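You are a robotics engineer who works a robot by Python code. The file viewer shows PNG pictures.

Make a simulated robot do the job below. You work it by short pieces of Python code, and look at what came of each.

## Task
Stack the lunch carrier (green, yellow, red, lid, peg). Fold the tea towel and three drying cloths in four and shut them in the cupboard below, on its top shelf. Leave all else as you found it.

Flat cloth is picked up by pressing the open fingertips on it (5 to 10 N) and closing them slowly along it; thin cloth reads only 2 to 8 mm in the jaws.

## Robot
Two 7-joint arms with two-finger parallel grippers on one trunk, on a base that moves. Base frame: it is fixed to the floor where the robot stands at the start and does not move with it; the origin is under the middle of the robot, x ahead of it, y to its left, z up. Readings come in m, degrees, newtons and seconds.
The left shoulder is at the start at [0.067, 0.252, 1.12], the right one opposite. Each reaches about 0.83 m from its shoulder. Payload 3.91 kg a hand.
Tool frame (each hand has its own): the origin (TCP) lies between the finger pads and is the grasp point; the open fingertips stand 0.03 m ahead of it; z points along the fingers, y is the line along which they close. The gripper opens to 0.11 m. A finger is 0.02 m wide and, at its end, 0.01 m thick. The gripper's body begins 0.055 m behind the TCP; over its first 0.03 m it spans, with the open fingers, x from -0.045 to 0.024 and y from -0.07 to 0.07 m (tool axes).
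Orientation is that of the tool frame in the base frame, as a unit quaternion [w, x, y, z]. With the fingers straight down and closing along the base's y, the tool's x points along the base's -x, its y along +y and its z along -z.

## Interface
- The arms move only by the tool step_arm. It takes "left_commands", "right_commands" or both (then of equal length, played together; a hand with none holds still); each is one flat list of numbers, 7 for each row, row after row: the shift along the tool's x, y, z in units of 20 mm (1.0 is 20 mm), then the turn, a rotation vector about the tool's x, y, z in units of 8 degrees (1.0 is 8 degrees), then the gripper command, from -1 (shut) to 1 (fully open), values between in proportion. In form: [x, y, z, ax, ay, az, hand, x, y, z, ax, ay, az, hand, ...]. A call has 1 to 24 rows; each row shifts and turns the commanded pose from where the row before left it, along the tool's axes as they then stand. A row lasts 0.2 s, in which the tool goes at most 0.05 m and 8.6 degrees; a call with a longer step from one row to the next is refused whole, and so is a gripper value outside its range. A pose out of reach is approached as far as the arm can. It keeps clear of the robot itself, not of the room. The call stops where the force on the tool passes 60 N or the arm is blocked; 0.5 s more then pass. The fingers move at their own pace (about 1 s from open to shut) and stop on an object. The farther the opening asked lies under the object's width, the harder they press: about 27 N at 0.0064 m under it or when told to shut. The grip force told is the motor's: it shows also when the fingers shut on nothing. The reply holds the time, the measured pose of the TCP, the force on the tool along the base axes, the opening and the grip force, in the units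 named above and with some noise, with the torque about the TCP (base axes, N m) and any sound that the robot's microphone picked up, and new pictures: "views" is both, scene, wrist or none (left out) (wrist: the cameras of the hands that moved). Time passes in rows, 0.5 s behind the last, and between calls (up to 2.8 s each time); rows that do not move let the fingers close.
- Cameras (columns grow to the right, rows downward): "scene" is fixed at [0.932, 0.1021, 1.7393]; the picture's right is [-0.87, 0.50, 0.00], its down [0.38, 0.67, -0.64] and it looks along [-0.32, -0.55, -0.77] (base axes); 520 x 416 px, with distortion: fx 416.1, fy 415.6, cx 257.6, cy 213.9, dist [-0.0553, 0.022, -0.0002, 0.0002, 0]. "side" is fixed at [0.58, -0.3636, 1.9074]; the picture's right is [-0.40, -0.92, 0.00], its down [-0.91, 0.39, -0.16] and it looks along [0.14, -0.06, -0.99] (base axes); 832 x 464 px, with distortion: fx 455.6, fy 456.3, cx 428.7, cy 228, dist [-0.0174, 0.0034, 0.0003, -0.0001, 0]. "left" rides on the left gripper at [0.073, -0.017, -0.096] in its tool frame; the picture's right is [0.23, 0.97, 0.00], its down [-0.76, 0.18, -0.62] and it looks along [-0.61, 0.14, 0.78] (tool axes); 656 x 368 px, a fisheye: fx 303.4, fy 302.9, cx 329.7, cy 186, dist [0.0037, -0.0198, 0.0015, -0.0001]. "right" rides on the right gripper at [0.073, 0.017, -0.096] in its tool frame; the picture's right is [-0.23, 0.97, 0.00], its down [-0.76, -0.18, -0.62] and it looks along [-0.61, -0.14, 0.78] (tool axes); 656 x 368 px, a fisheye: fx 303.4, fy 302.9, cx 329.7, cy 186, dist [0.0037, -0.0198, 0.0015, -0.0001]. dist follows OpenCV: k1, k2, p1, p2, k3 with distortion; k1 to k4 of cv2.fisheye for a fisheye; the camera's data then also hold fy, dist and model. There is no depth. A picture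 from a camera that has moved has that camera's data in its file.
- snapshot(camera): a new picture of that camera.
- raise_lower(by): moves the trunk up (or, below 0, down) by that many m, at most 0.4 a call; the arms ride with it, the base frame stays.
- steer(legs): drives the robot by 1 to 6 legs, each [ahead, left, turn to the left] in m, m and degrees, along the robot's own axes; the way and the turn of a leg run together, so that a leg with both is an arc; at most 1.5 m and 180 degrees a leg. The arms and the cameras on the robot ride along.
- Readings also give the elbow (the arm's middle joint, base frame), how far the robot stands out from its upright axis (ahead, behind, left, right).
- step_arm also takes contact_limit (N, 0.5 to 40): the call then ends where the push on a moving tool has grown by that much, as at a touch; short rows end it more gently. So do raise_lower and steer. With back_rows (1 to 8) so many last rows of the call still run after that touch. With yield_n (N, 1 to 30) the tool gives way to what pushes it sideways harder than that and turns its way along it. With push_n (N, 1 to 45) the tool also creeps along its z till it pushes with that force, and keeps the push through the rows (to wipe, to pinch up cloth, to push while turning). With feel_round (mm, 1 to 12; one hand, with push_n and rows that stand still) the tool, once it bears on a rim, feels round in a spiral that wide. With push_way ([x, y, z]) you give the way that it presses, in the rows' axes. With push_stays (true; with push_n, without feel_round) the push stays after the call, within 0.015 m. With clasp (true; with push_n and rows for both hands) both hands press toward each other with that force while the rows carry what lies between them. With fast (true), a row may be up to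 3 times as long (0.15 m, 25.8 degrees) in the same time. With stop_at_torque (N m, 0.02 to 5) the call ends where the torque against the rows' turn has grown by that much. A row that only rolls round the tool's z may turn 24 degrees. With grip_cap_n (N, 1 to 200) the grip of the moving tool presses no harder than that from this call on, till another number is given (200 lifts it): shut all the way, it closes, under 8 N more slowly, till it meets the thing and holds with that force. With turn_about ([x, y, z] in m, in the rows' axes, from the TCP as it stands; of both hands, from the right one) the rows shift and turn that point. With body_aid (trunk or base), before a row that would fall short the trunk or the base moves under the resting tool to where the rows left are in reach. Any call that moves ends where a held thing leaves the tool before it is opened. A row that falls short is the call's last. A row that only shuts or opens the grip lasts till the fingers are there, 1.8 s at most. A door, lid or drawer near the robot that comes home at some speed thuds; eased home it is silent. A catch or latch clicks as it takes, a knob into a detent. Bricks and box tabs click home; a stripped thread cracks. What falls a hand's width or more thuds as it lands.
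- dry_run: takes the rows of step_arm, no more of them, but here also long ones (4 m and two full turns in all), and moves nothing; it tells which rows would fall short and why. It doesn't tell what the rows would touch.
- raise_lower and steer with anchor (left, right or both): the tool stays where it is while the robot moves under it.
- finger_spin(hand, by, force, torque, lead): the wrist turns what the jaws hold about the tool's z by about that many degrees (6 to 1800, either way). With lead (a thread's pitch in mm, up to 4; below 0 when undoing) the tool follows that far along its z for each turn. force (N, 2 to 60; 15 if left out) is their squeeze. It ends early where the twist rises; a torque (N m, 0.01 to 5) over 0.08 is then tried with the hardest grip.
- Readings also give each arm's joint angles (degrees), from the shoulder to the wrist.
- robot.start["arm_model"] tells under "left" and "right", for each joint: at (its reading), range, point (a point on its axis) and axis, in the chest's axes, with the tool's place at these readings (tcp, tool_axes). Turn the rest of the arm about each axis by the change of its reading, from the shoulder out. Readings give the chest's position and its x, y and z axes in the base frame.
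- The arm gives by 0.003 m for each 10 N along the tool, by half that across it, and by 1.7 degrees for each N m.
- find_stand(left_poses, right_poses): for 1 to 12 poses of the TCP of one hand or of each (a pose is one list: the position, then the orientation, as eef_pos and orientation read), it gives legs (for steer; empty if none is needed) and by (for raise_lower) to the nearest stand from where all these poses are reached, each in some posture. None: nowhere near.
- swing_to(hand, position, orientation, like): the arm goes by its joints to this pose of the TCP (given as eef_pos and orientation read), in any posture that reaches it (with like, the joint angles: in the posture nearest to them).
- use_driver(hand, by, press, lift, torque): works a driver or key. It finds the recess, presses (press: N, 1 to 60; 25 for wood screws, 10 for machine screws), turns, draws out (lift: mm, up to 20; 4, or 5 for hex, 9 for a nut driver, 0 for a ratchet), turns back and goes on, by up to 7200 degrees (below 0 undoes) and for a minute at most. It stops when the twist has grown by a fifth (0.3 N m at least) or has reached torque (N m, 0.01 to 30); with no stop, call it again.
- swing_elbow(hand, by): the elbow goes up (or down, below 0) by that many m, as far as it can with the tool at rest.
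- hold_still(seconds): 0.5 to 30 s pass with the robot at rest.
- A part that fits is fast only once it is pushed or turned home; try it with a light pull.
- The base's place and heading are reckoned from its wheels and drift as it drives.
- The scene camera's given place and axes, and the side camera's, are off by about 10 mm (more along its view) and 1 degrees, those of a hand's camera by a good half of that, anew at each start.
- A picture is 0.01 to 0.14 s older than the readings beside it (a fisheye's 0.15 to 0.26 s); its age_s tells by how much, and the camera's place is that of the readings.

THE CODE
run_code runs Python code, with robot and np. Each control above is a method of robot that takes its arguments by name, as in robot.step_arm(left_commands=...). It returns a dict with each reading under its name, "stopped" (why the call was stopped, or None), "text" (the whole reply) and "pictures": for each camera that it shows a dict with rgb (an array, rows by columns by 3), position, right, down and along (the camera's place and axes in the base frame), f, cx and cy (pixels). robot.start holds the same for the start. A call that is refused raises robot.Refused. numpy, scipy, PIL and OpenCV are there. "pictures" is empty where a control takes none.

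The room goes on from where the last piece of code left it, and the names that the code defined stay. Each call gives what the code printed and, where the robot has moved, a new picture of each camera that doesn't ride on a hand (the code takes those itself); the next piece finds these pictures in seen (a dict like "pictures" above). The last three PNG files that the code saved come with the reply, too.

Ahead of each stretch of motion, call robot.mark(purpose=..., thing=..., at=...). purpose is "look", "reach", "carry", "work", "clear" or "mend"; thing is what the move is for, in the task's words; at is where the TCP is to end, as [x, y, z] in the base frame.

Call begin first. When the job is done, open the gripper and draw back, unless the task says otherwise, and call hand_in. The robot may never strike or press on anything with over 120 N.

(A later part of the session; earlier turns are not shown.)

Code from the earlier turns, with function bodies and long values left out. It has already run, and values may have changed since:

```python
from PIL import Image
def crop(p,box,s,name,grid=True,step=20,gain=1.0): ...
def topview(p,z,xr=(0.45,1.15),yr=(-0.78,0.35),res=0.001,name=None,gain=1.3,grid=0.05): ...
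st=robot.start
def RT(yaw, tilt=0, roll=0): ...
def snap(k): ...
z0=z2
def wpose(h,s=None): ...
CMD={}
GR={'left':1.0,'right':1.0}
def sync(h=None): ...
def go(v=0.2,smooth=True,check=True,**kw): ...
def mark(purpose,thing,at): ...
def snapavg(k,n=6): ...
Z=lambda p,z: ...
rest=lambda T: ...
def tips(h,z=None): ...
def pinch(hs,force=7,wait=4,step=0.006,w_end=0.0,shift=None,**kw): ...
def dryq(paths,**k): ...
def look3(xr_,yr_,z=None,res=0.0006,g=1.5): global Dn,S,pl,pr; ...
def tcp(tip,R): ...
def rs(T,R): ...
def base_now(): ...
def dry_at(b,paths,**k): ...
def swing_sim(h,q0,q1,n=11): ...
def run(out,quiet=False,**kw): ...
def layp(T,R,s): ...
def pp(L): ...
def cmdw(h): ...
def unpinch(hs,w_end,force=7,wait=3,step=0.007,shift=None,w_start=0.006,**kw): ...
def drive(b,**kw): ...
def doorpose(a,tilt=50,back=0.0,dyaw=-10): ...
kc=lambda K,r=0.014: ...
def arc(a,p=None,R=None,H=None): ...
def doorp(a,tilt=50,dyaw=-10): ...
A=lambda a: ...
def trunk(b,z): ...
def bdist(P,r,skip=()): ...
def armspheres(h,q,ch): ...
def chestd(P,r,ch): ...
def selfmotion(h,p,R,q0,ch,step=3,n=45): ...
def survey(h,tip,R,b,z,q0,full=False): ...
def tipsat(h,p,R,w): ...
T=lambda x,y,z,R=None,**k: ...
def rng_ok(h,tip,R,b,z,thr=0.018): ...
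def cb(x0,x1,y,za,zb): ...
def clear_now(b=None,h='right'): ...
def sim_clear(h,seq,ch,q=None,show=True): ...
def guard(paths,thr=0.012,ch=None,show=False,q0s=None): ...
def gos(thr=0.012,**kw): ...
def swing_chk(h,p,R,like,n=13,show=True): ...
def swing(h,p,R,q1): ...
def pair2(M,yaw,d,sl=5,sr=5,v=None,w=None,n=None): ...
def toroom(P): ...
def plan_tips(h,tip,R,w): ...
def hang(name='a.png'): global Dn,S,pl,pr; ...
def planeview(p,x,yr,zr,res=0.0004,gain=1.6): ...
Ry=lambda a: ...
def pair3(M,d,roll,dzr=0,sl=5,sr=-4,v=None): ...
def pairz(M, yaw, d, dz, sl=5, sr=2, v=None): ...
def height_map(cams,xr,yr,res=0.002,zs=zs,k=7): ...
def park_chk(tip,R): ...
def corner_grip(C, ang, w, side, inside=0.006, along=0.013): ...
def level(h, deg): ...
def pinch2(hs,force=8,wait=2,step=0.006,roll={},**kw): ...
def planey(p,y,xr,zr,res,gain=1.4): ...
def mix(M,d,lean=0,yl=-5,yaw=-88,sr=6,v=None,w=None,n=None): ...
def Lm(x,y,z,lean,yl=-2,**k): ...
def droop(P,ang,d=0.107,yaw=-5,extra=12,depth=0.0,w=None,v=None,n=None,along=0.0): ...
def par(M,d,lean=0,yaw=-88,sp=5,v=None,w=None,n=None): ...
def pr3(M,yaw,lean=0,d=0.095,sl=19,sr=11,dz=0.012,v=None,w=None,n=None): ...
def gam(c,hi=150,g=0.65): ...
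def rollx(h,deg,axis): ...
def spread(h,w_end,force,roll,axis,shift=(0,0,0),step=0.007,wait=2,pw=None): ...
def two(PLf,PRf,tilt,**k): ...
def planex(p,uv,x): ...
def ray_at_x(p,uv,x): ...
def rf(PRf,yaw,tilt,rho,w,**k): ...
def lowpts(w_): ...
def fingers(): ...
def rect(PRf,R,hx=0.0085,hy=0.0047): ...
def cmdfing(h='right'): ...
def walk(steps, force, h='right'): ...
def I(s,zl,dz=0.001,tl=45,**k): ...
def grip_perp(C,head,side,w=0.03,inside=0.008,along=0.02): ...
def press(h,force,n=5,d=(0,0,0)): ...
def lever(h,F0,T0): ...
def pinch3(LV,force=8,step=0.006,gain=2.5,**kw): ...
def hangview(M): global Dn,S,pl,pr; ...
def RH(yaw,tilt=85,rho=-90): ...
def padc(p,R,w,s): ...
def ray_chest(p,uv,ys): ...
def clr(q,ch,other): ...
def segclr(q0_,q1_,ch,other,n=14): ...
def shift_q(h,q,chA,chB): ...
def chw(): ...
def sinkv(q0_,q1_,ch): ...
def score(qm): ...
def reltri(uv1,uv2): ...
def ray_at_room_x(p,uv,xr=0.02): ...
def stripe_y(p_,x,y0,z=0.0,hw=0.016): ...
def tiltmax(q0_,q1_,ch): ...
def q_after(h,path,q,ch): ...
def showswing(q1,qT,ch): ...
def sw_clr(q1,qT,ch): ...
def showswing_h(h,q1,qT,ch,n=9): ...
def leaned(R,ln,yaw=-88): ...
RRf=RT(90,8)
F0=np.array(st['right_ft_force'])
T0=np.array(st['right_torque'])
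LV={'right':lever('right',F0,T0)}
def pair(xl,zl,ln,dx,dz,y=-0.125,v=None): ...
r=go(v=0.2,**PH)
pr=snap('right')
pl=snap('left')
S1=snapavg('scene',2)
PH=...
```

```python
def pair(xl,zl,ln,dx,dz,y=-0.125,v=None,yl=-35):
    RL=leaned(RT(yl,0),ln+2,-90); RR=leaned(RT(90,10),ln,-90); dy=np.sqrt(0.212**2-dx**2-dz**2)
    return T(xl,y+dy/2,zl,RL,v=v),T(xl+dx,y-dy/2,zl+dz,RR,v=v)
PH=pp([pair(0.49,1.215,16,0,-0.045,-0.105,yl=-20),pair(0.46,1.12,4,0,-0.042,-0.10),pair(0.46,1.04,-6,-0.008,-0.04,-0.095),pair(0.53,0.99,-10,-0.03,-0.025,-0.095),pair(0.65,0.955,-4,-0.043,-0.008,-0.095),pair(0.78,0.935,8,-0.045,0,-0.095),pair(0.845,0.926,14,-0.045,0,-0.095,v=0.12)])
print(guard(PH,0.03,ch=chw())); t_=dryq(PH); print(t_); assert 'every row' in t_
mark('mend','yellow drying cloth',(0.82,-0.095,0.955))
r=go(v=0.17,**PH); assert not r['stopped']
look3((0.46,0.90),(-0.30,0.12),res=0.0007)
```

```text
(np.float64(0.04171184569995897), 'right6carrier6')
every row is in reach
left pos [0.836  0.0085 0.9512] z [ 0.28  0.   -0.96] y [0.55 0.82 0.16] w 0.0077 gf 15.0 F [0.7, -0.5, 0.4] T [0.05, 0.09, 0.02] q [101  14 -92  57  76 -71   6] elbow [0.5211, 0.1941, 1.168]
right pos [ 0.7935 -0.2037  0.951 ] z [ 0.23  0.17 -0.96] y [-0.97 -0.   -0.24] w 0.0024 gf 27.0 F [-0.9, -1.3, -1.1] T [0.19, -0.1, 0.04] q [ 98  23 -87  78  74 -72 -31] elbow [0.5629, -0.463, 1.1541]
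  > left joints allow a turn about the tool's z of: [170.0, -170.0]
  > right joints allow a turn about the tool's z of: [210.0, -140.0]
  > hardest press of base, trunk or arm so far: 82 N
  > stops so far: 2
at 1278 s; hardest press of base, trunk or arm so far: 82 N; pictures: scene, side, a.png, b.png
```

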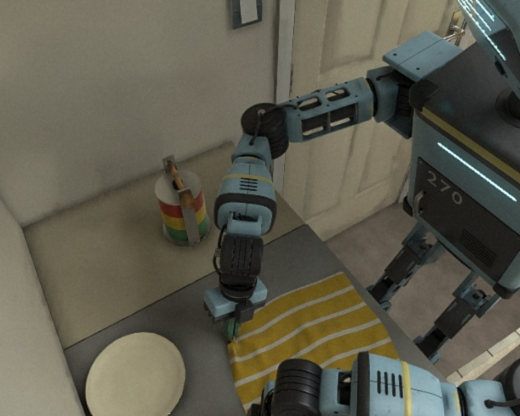

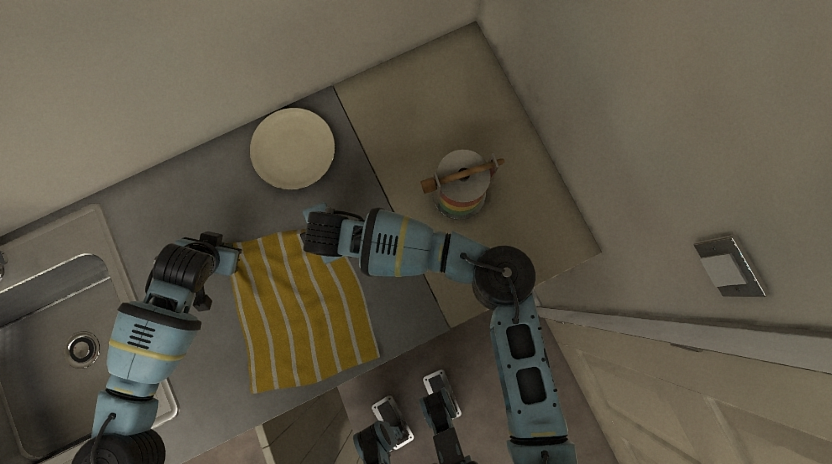

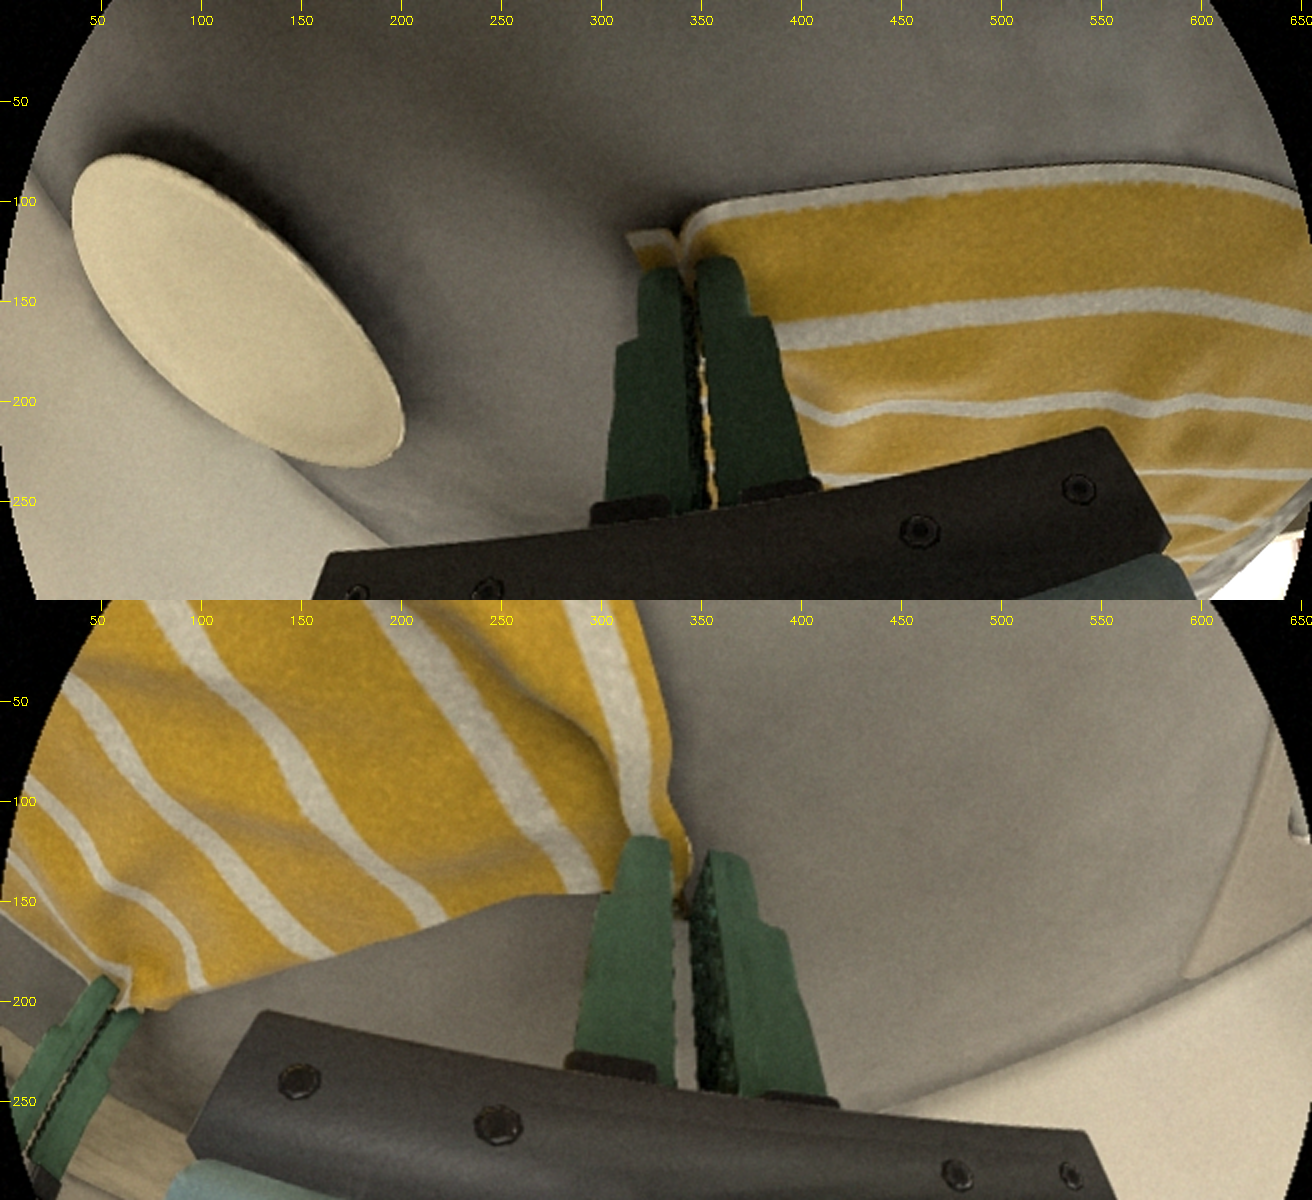

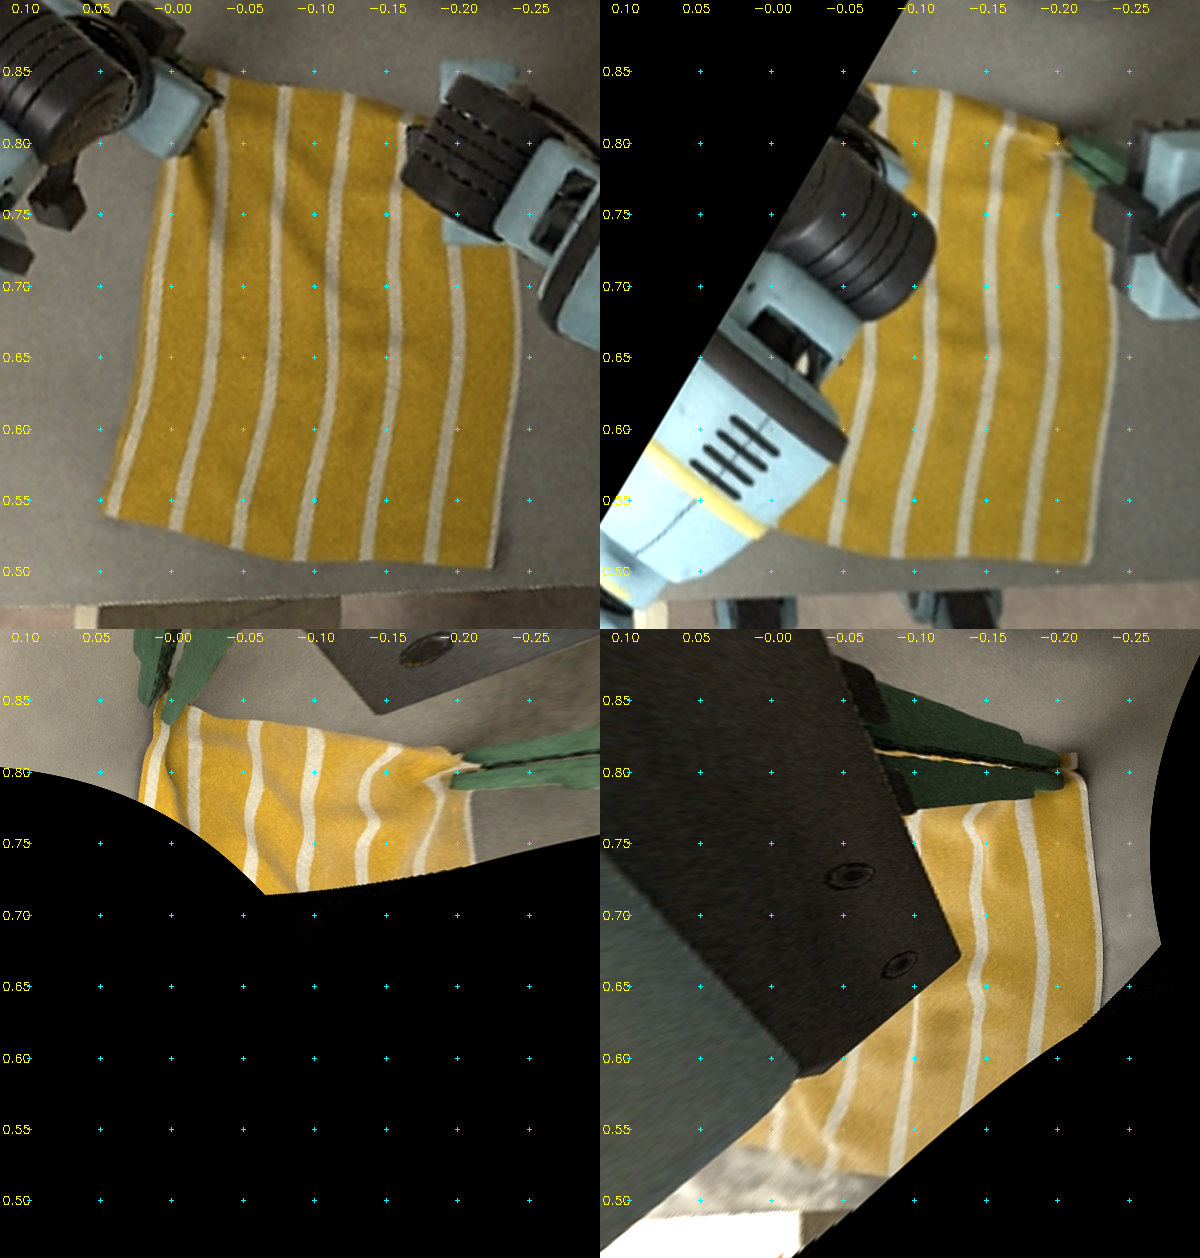

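```python
pL,RL_=wpose('left'); tipL=pL+0.03*RL_[:,2]; pR,RR_=wpose('right'); tipR=pR+0.03*RR_[:,2]
RL2=leaned(RT(-35,0),6,-90); RR2=leaned(RT(90,10),4,-90)
mark('clear','yellow drying cloth',(0.69,-0.11,1.0))
PL_=[T(tipL[0]+0.003,tipL[1]+0.004,0.919,RL2,n=2),T(tipL[0]+0.008,tipL[1]+0.012,0.919,RL2,w=0.03,n=3),T(tipL[0]+0.005,tipL[1]+0.012,0.965,RL2),T(0.695,-0.005,0.975,RT(-96,12),w=0.048)]
PR_=[T(tipR[0]+0.003,tipR[1],0.9195,RR2,n=2),T(tipR[0]+0.018,tipR[1]-0.003,0.9195,RR2,w=0.036,n=3),T(tipR[0]+0.016,tipR[1]-0.003,0.965,RR2),T(0.668,-0.215,0.975,RT(84,10),w=0.048)]
print(guard({'left':PL_,'right':PR_},0.025,ch=chw()))
r=go(left=PL_,right=PR_,v=0.16); assert not r['stopped']
pr=snapavg('right',2); pl=snapavg('left',2); Dn=snapavg('side',4); S=snapavg('scene',3)
Tt=[topview(p_,z0+0.002,(0.46,0.90),(-0.30,0.12),0.0006,None,gain=1.5) for p_ in (Dn,S,pl,pr)]
Image.fromarray(np.vstack([np.hstack(Tt[:2]),np.hstack(Tt[2:])])).save('b.png')
```

```text
(np.float64(0.04121060069551627), 'right1peg7')
left pos [0.6948 0.001  1.001 ] z [-0.02 -0.21 -0.98] y [ 0.99 -0.1   0.  ] w 0.0489 gf 0.3 F [0.8, -0.7, -0.2] T [0.07, 0.11, -0.01] q [102  31 -85  89  93 -83 -43] elbow [0.485, 0.287, 1.1782]
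right pos [ 0.6678 -0.2201  1.0014] z [ 0.02  0.17 -0.99] y [-0.99  0.1  -0.  ] w 0.048 gf 0.1 F [-0.5, -0.4, -0.3] T [0.07, -0.06, 0.02] q [101  33 -83 103  86 -84 -10] elbow [0.5469, -0.5178, 1.172]
  > left joints allow a turn about the tool's z of: [120.0, -210.0]
  > right joints allow a turn about the tool's z of: [180.0, -160.0]
  > hardest press of base, trunk or arm so far: 82 N
  > stops so far: 2
at 1283 s; hardest press of base, trunk or arm so far: 82 N; pictures: scene, side, b.png
```

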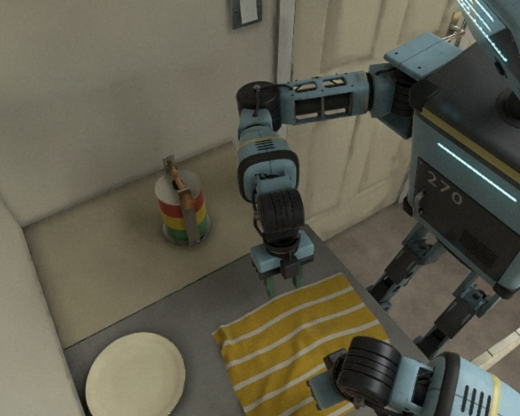

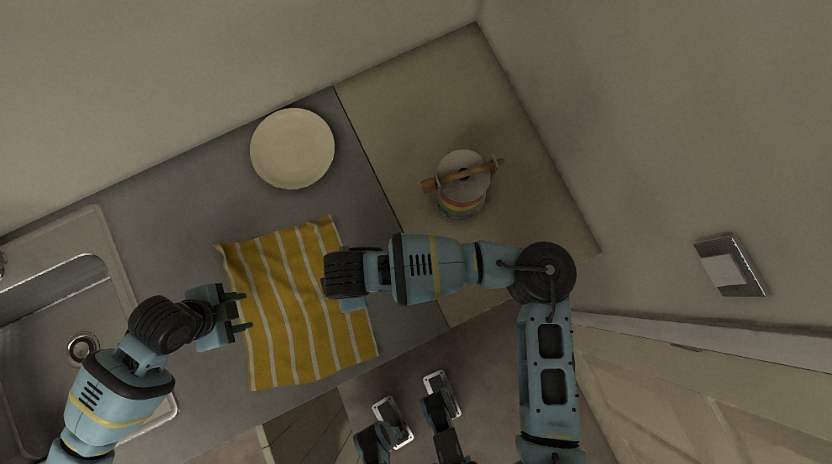

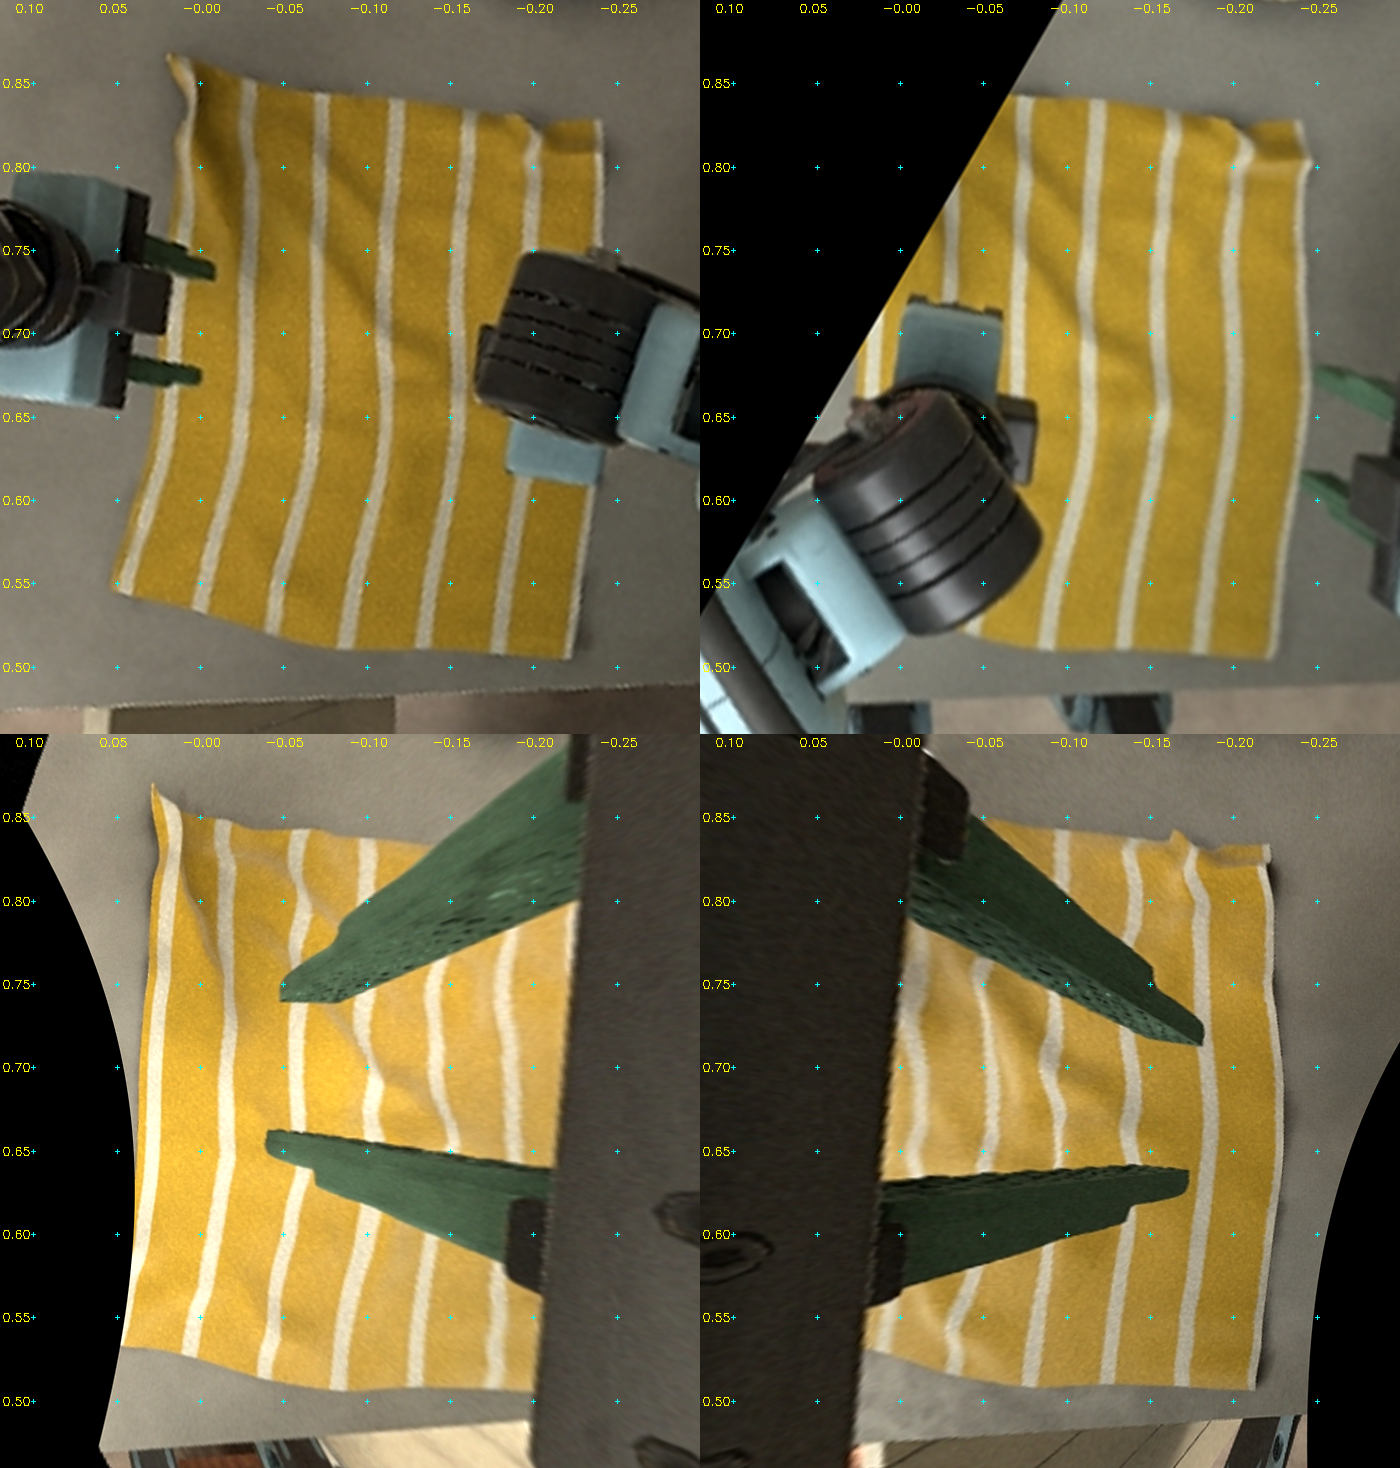

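```python
Mh=np.array([0.6835,-0.0975]); yh=-95.6; kw_=dict(d=0.196,sl=8,sr=6,dz=0)
mark('reach','yellow drying cloth',(*Mh,0.94))
P_=pp([pr3((*Mh,0.94),yh,0,w=0.048,**kw_),pr3((*Mh,0.9195),yh,0,v=0.08,**kw_)])
print(guard(P_,0.015,ch=chw())); r=go(v=0.15,**P_)
FT={h:(np.array(st[h+'_ft_force']),np.array(st[h+'_torque'])) for h in('left','right')}
r=run({h:[(*CMD[h],GR[h])]*7 for h in('left','right')},push_n=8)
LV={h:lever(h,*FT[h]) for h in FT}
r=pinch3(LV,8); sync()
kw_['d']=0.193
mark('work','yellow drying cloth',(0.66,-0.1,1.0))
r=go(v=0.12,**pp([pr3((0.675,-0.099,0.975),-94,-3,**kw_)]))
pr=snap('right'); pl=snap('left')
Image.fromarray(np.vstack([crop(pr,(0,0,656,300),2,None,step=50,gain=1.3),crop(pl,(0,0,656,300),2,None,step=50,gain=1.3)])).save('a.png')
```

```text
(np.float64(0.059728016484891934), 'right1carrier6')
left pos [0.6926 0.0039 0.9455] z [-0.02 -0.14 -0.99] y [ 1.   -0.09 -0.  ] w 0.0489 gf 0.2 F [0.3, -0.7, -0.4] T [0.07, 0.04, 0.02] q [ 98  29 -88  88  87 -80 -42] elbow [0.486, 0.279, 1.156]
right pos [ 0.6746 -0.1985  0.9461] z [ 0.01  0.11 -0.99] y [-1.    0.09  0.  ] w 0.048 gf 0.0 F [-0.1, -0.9, -0.2] T [0.13, 0.0, 0.02] q [ 97  27 -88  96  82 -82 -11] elbow [0.5559, -0.484, 1.1519]
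  > left joints allow a turn about the tool's z of: [130.0, -210.0]
  > right joints allow a turn about the tool's z of: [180.0, -160.0]
  > hardest press of base, trunk or arm so far: 82 N
  > stops so far: 2
left pos [0.6929 0.0023 0.9411] z [-0.02 -0.14 -0.99] y [ 1.  -0.1 -0. ] w 0.0461 gf 1.1 F [-0.3, -0.1, 8.0] T [0.12, 0.23, 0.03] q [ 98  29 -88  87  86 -80 -43] elbow [0.4869, 0.276, 1.1528]
right pos [ 0.6745 -0.1978  0.9442] z [ 0.01  0.1  -0.99] y [-1.    0.1  -0.01] w 0.0482 gf 0.1 F [0.9, -1.9, 5.8] T [0.05, -0.15, 0.01] q [ 97  27 -88  96  81 -82 -11] elbow [0.556, -0.4838, 1.1499]
  > left_mean force: [0.54, -0.3, 6.66]
  > right_mean force: [0.59, -1.96, 6.87]
  > left joints allow a turn about the tool's z of: [130.0, -210.0]
  > right joints allow a turn about the tool's z of: [200.0, -160.0]
  > hardest press of base, trunk or arm so far: 82 N
  > stops so far: 2
left dF [-0.6  0.6  8.4] dT [0.05 0.19 0.01] lever along +y -0.0205 of 0.0281 tip z 0.9114
right dF [ 1. -1.  6.] dT [-0.08 -0.15 -0.01] lever along +y -0.0200 of 0.0291 tip z 0.9144
left pos [0.693  0.0023 0.9411] z [-0.02 -0.14 -0.99] y [ 1.   -0.09 -0.  ] w 0.0021 gf 27.0 F [1.8, -0.5, 7.1] T [0.08, 0.07, 0.0] q [ 97  29 -88  87  86 -80 -42] elbow [0.4869, 0.276, 1.1519]
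right pos [ 0.6736 -0.1969  0.9442] z [ 0.02  0.1  -0.99] y [-1.    0.1  -0.01] w 0.0069 gf 6.8 F [-0.5, -2.2, 9.5] T [0.06, -0.01, 0.03] q [ 97  27 -88  96  80 -82 -10] elbow [0.556, -0.483, 1.1501]
  > left_mean force: [1.29, -0.51, 8.04]
  > right_mean force: [-0.74, -0.49, 7.92]
  > left joints allow a turn about the tool's z of: [130.0, -210.0]
  > right joints allow a turn about the tool's z of: [200.0, -160.0]
  > hardest press of base, trunk or arm so far: 82 N
  > stops so far: 2
left pos [0.6835 0.0017 0.9992] z [-0.07 -0.13 -0.99] y [ 1.   -0.07 -0.06] w 0.0021 gf 27.1 F [0.8, -0.7, -0.6] T [0.05, 0.11, -0.02] q [102  29 -85  89  92 -88 -39] elbow [0.489, 0.279, 1.1769]
right pos [ 0.67   -0.1994  0.9995] z [-0.05  0.1  -0.99] y [-1.    0.07  0.06] w 0.0024 gf 27.3 F [-0.2, -0.6, -0.1] T [0.09, -0.04, 0.02] q [101  27 -84  96  88 -89 -12] elbow [0.5592, -0.4839, 1.173]
  > left joints allow a turn about the tool's z of: [130.0, -210.0]
  > right joints allow a turn about the tool's z of: [180.0, -160.0]
  > hardest press of base, trunk or arm so far: 82 N
  > stops so far: 2
at 1297 s; hardest press of base, trunk or arm so far: 82 N; pictures: scene, side, a.png
```

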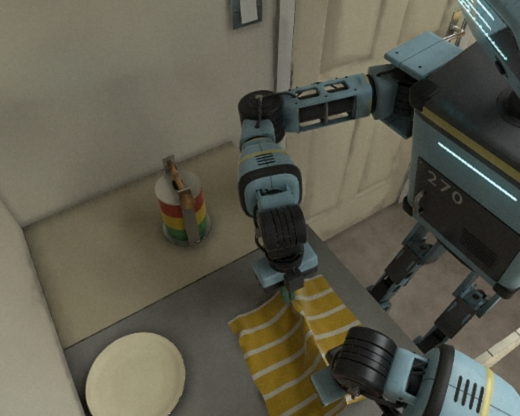

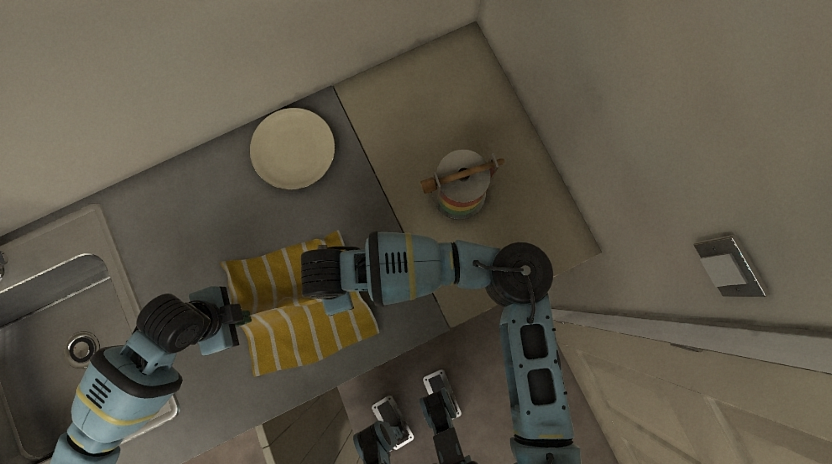

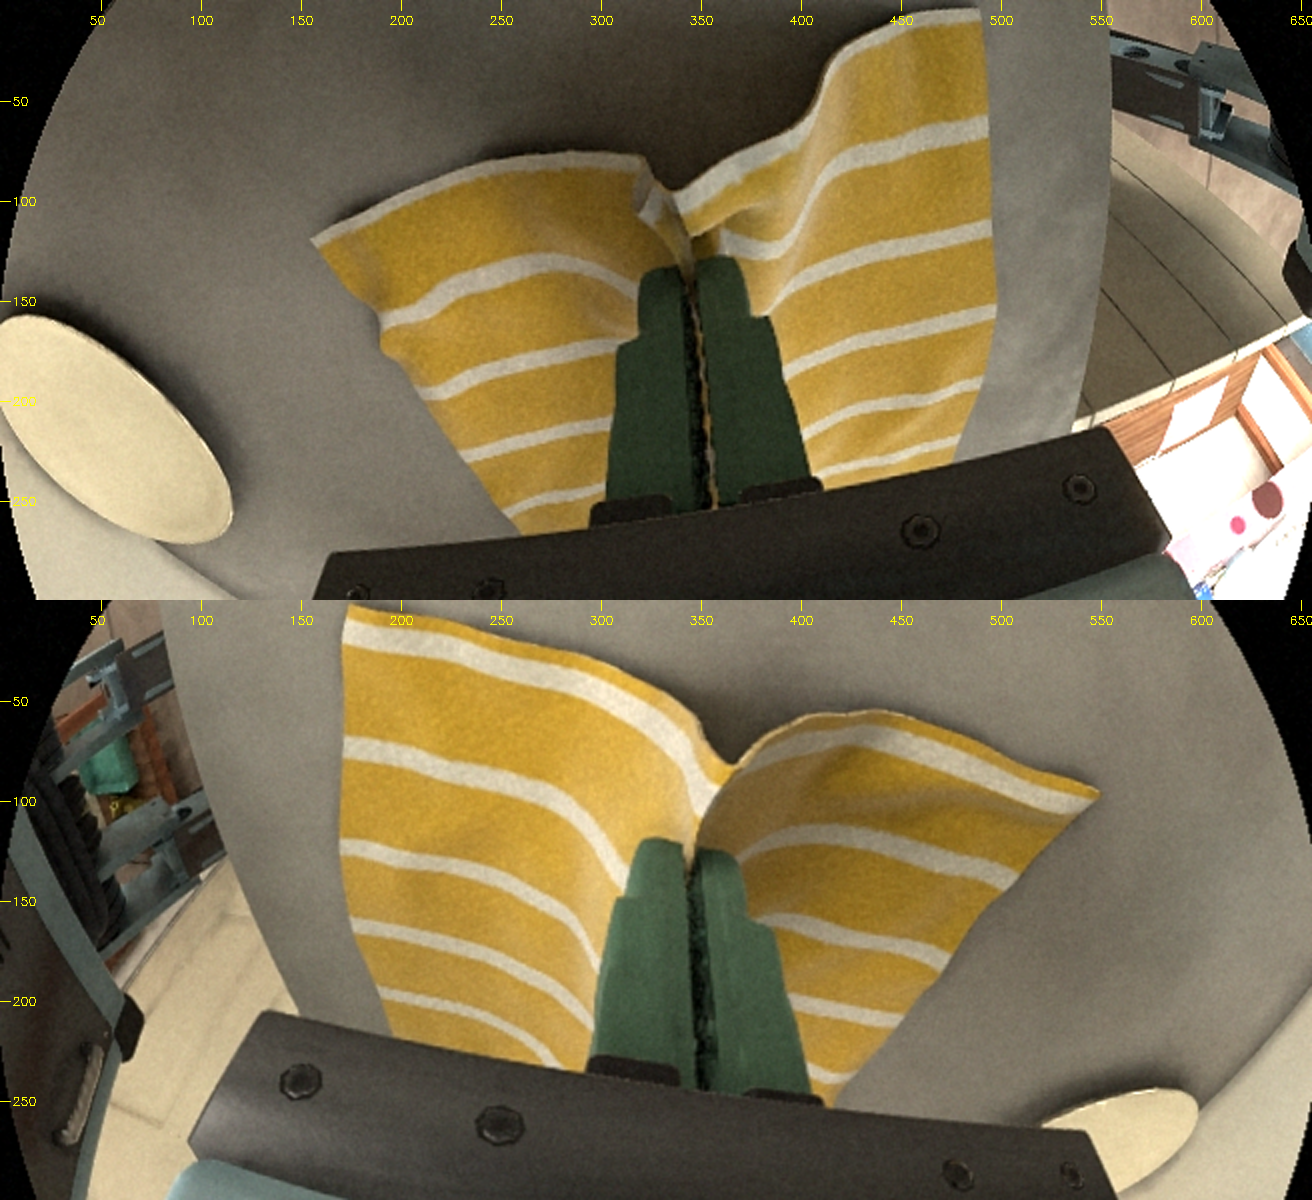

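```python
kw_=dict(d=0.194,sl=8,sr=6,dz=0)
seq=[((0.64,-0.10,1.075),-92,-6,None),((0.54,-0.105,1.09),-89,-12,None),((0.448,-0.11,1.085),-88,-17,None),((0.446,-0.11,0.995),-88,-20,0.15),((0.51,-0.11,0.962),-88,-25,0.15),((0.60,-0.11,0.942),-88,-26,0.15),((0.685,-0.11,0.925),-88,-25,0.12)]
P_=pp([pr3(M,yw,ln,v=v,**kw_) for M,yw,ln,v in seq])
print(guard(P_,0.015,ch=chw())); t_=dryq(P_); print(t_); assert 'every row' in t_
mark('work','yellow drying cloth',(0.697,-0.11,0.952))
r=go(v=0.2,**P_); assert not r['stopped']
look3((0.46,0.80),(-0.30,0.08),res=0.0006)
```

```text
(np.float64(0.04528382976377932), 'right6carrier6')
every row is in reach
left pos [ 0.6946 -0.0085  0.9464] z [-0.42 -0.16 -0.89] y [ 0.9   0.03 -0.43] w 0.0021 gf 26.9 F [0.7, -0.5, -1.3] T [0.02, 0.13, -0.05] q [ 98  16 -87  60 104 -98 -46] elbow [0.514, 0.2099, 1.1478]
right pos [ 0.702  -0.2101  0.9473] z [-0.43  0.09 -0.9 ] y [-0.9  -0.03  0.43] w 0.0025 gf 26.9 F [0.6, 0.1, 2.7] T [-0.02, 0.06, 0.04] q [ 96  18 -84  64 102 -98 -38] elbow [0.5671, -0.4289, 1.142]
  > left joints allow a turn about the tool's z of: [120.0, -220.0]
  > right joints allow a turn about the tool's z of: [210.0, -130.0]
  > hardest press of base, trunk or arm so far: 82 N
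  > stops so far: 2
at 1304 s; hardest press of base, trunk or arm so far: 82 N; pictures: scene, side, a.png, b.png
```

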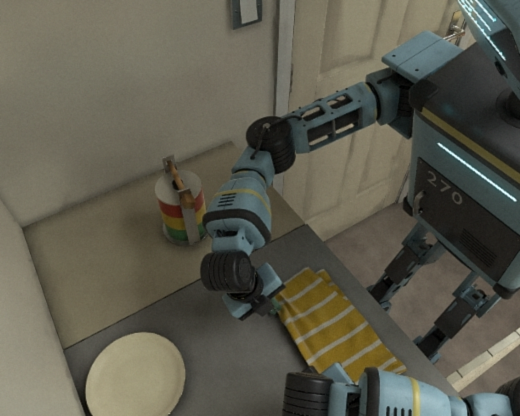

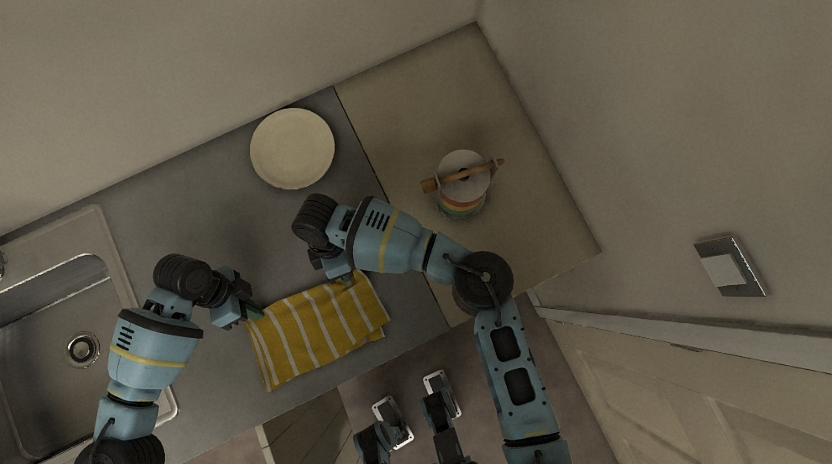

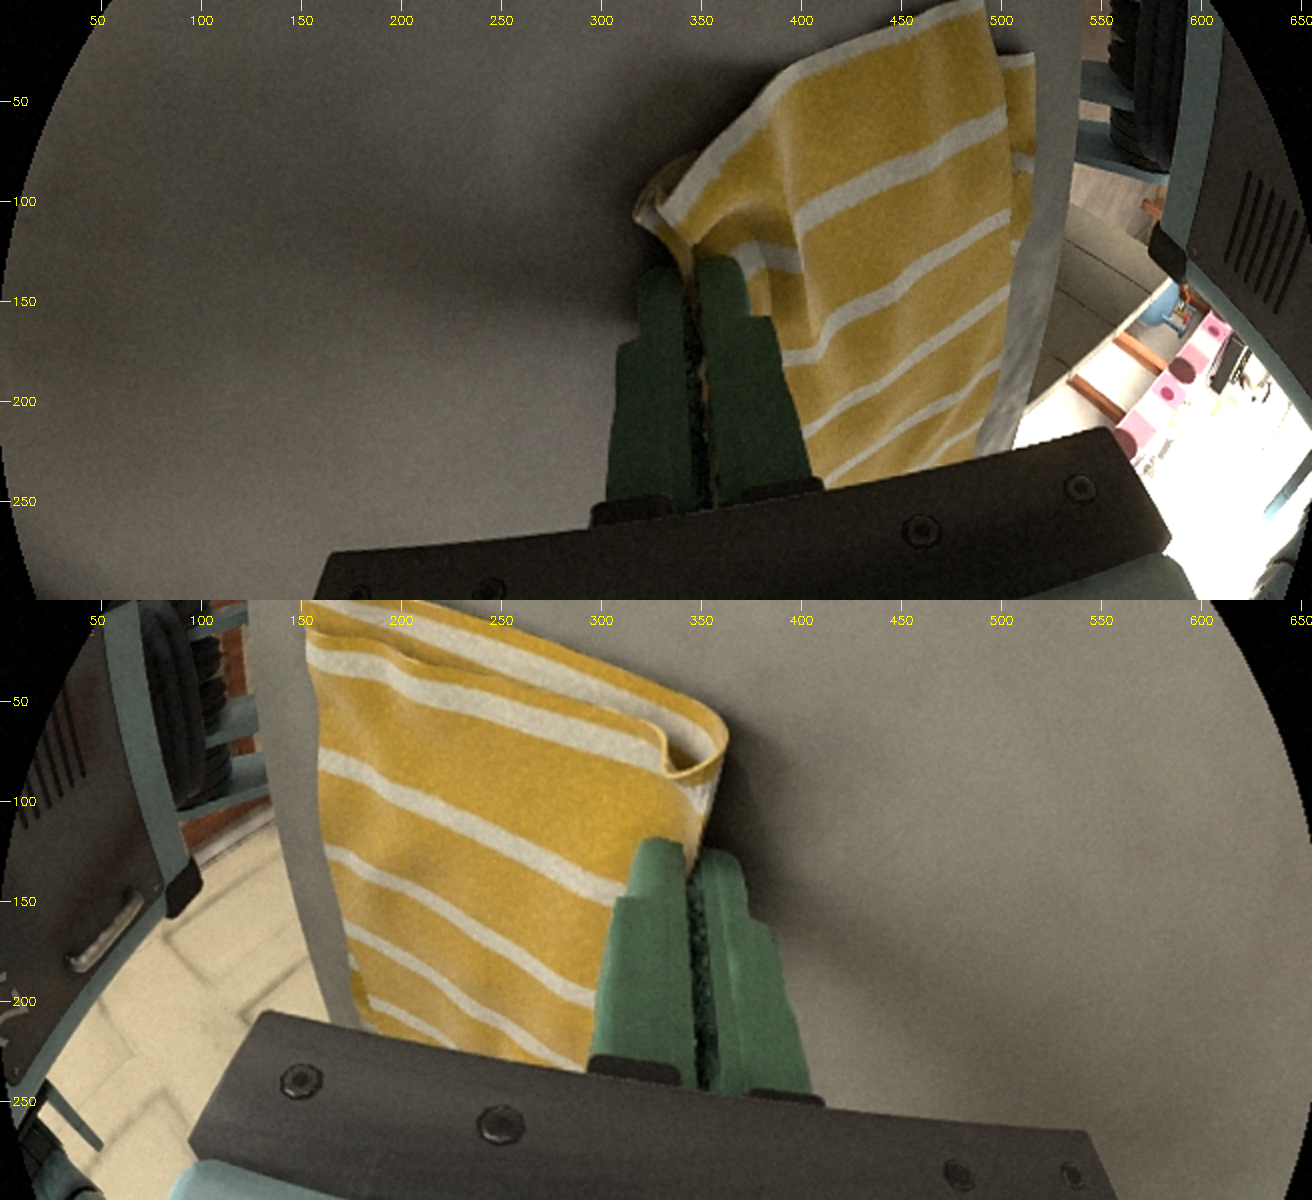

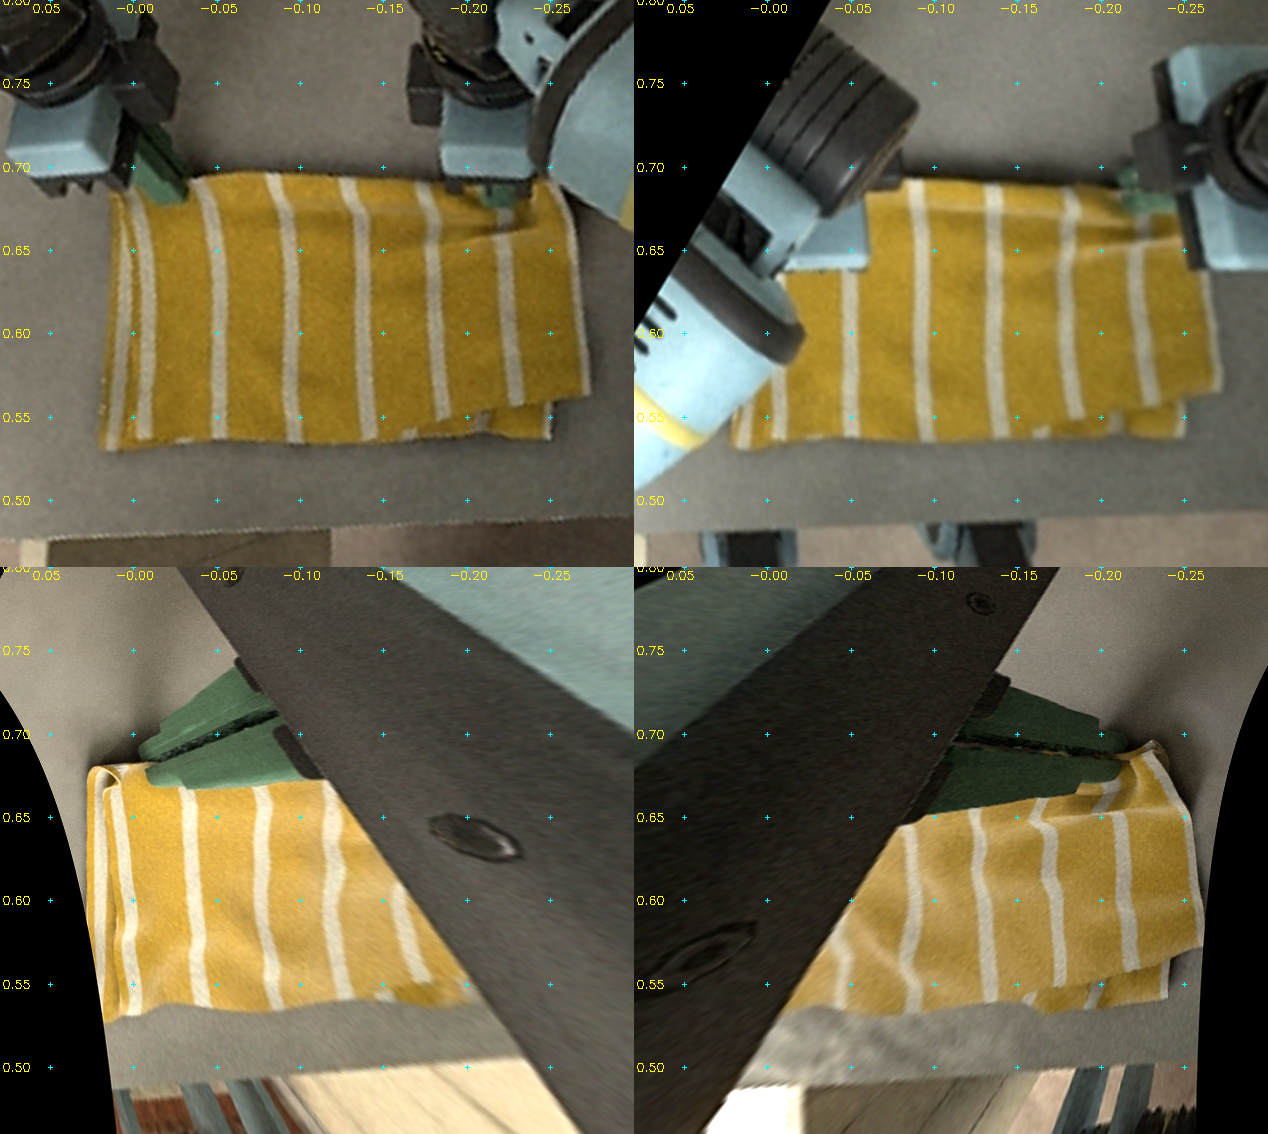

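```python
mark('clear','yellow drying cloth',(0.62,-0.115,1.0))
P_=pp([pr3((0.688,-0.11,0.928),-88,-25,w=0.022,n=3,**kw_),pr3((0.713,-0.11,0.932),-88,-23,v=0.08,**kw_),pr3((0.715,-0.11,0.985),-88,-12,**kw_)])
r=go(v=0.15,**P_)
Dn=snapavg('side',3); S=snapavg('scene',3); pr=snap('right'); pl=snap('left')
Tt=[topview(p_,z0+0.004,(0.46,0.80),(-0.30,0.08),0.0006,None,gain=1.5) for p_ in (Dn,S,pl,pr)]
Image.fromarray(np.vstack([np.hstack(Tt[:2]),np.hstack(Tt[2:])])).save('b.png')
Image.fromarray(np.vstack([crop(pr,(0,0,656,300),2,None,step=50,gain=1.3),crop(pl,(0,0,656,300),2,None,step=50,gain=1.3)])).save('a.png')
```

```text
left pos [ 0.7187 -0.0086  1.0085] z [-0.21 -0.15 -0.97] y [ 0.98  0.03 -0.21] w 0.0224 gf 0.1 F [0.8, -0.7, -1.2] T [0.05, 0.14, -0.02] q [104  20 -86  69 100 -94 -42] elbow [0.5119, 0.23, 1.189]
right pos [ 0.7259 -0.2106  1.0088] z [-0.21  0.1  -0.97] y [-0.98 -0.03  0.21] w 0.0225 gf 0.1 F [0.1, -0.6, 0.6] T [0.07, 0.0, 0.0] q [102  21 -82  73  96 -96 -34] elbow [0.5691, -0.4481, 1.1792]
  > left joints allow a turn about the tool's z of: [130.0, -220.0]
  > right joints allow a turn about the tool's z of: [210.0, -130.0]
  > hardest press of base, trunk or arm so far: 82 N
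  > stops so far: 2
at 1306 s; hardest press of base, trunk or arm so far: 82 N; pictures: scene, side, b.png, a.png
```

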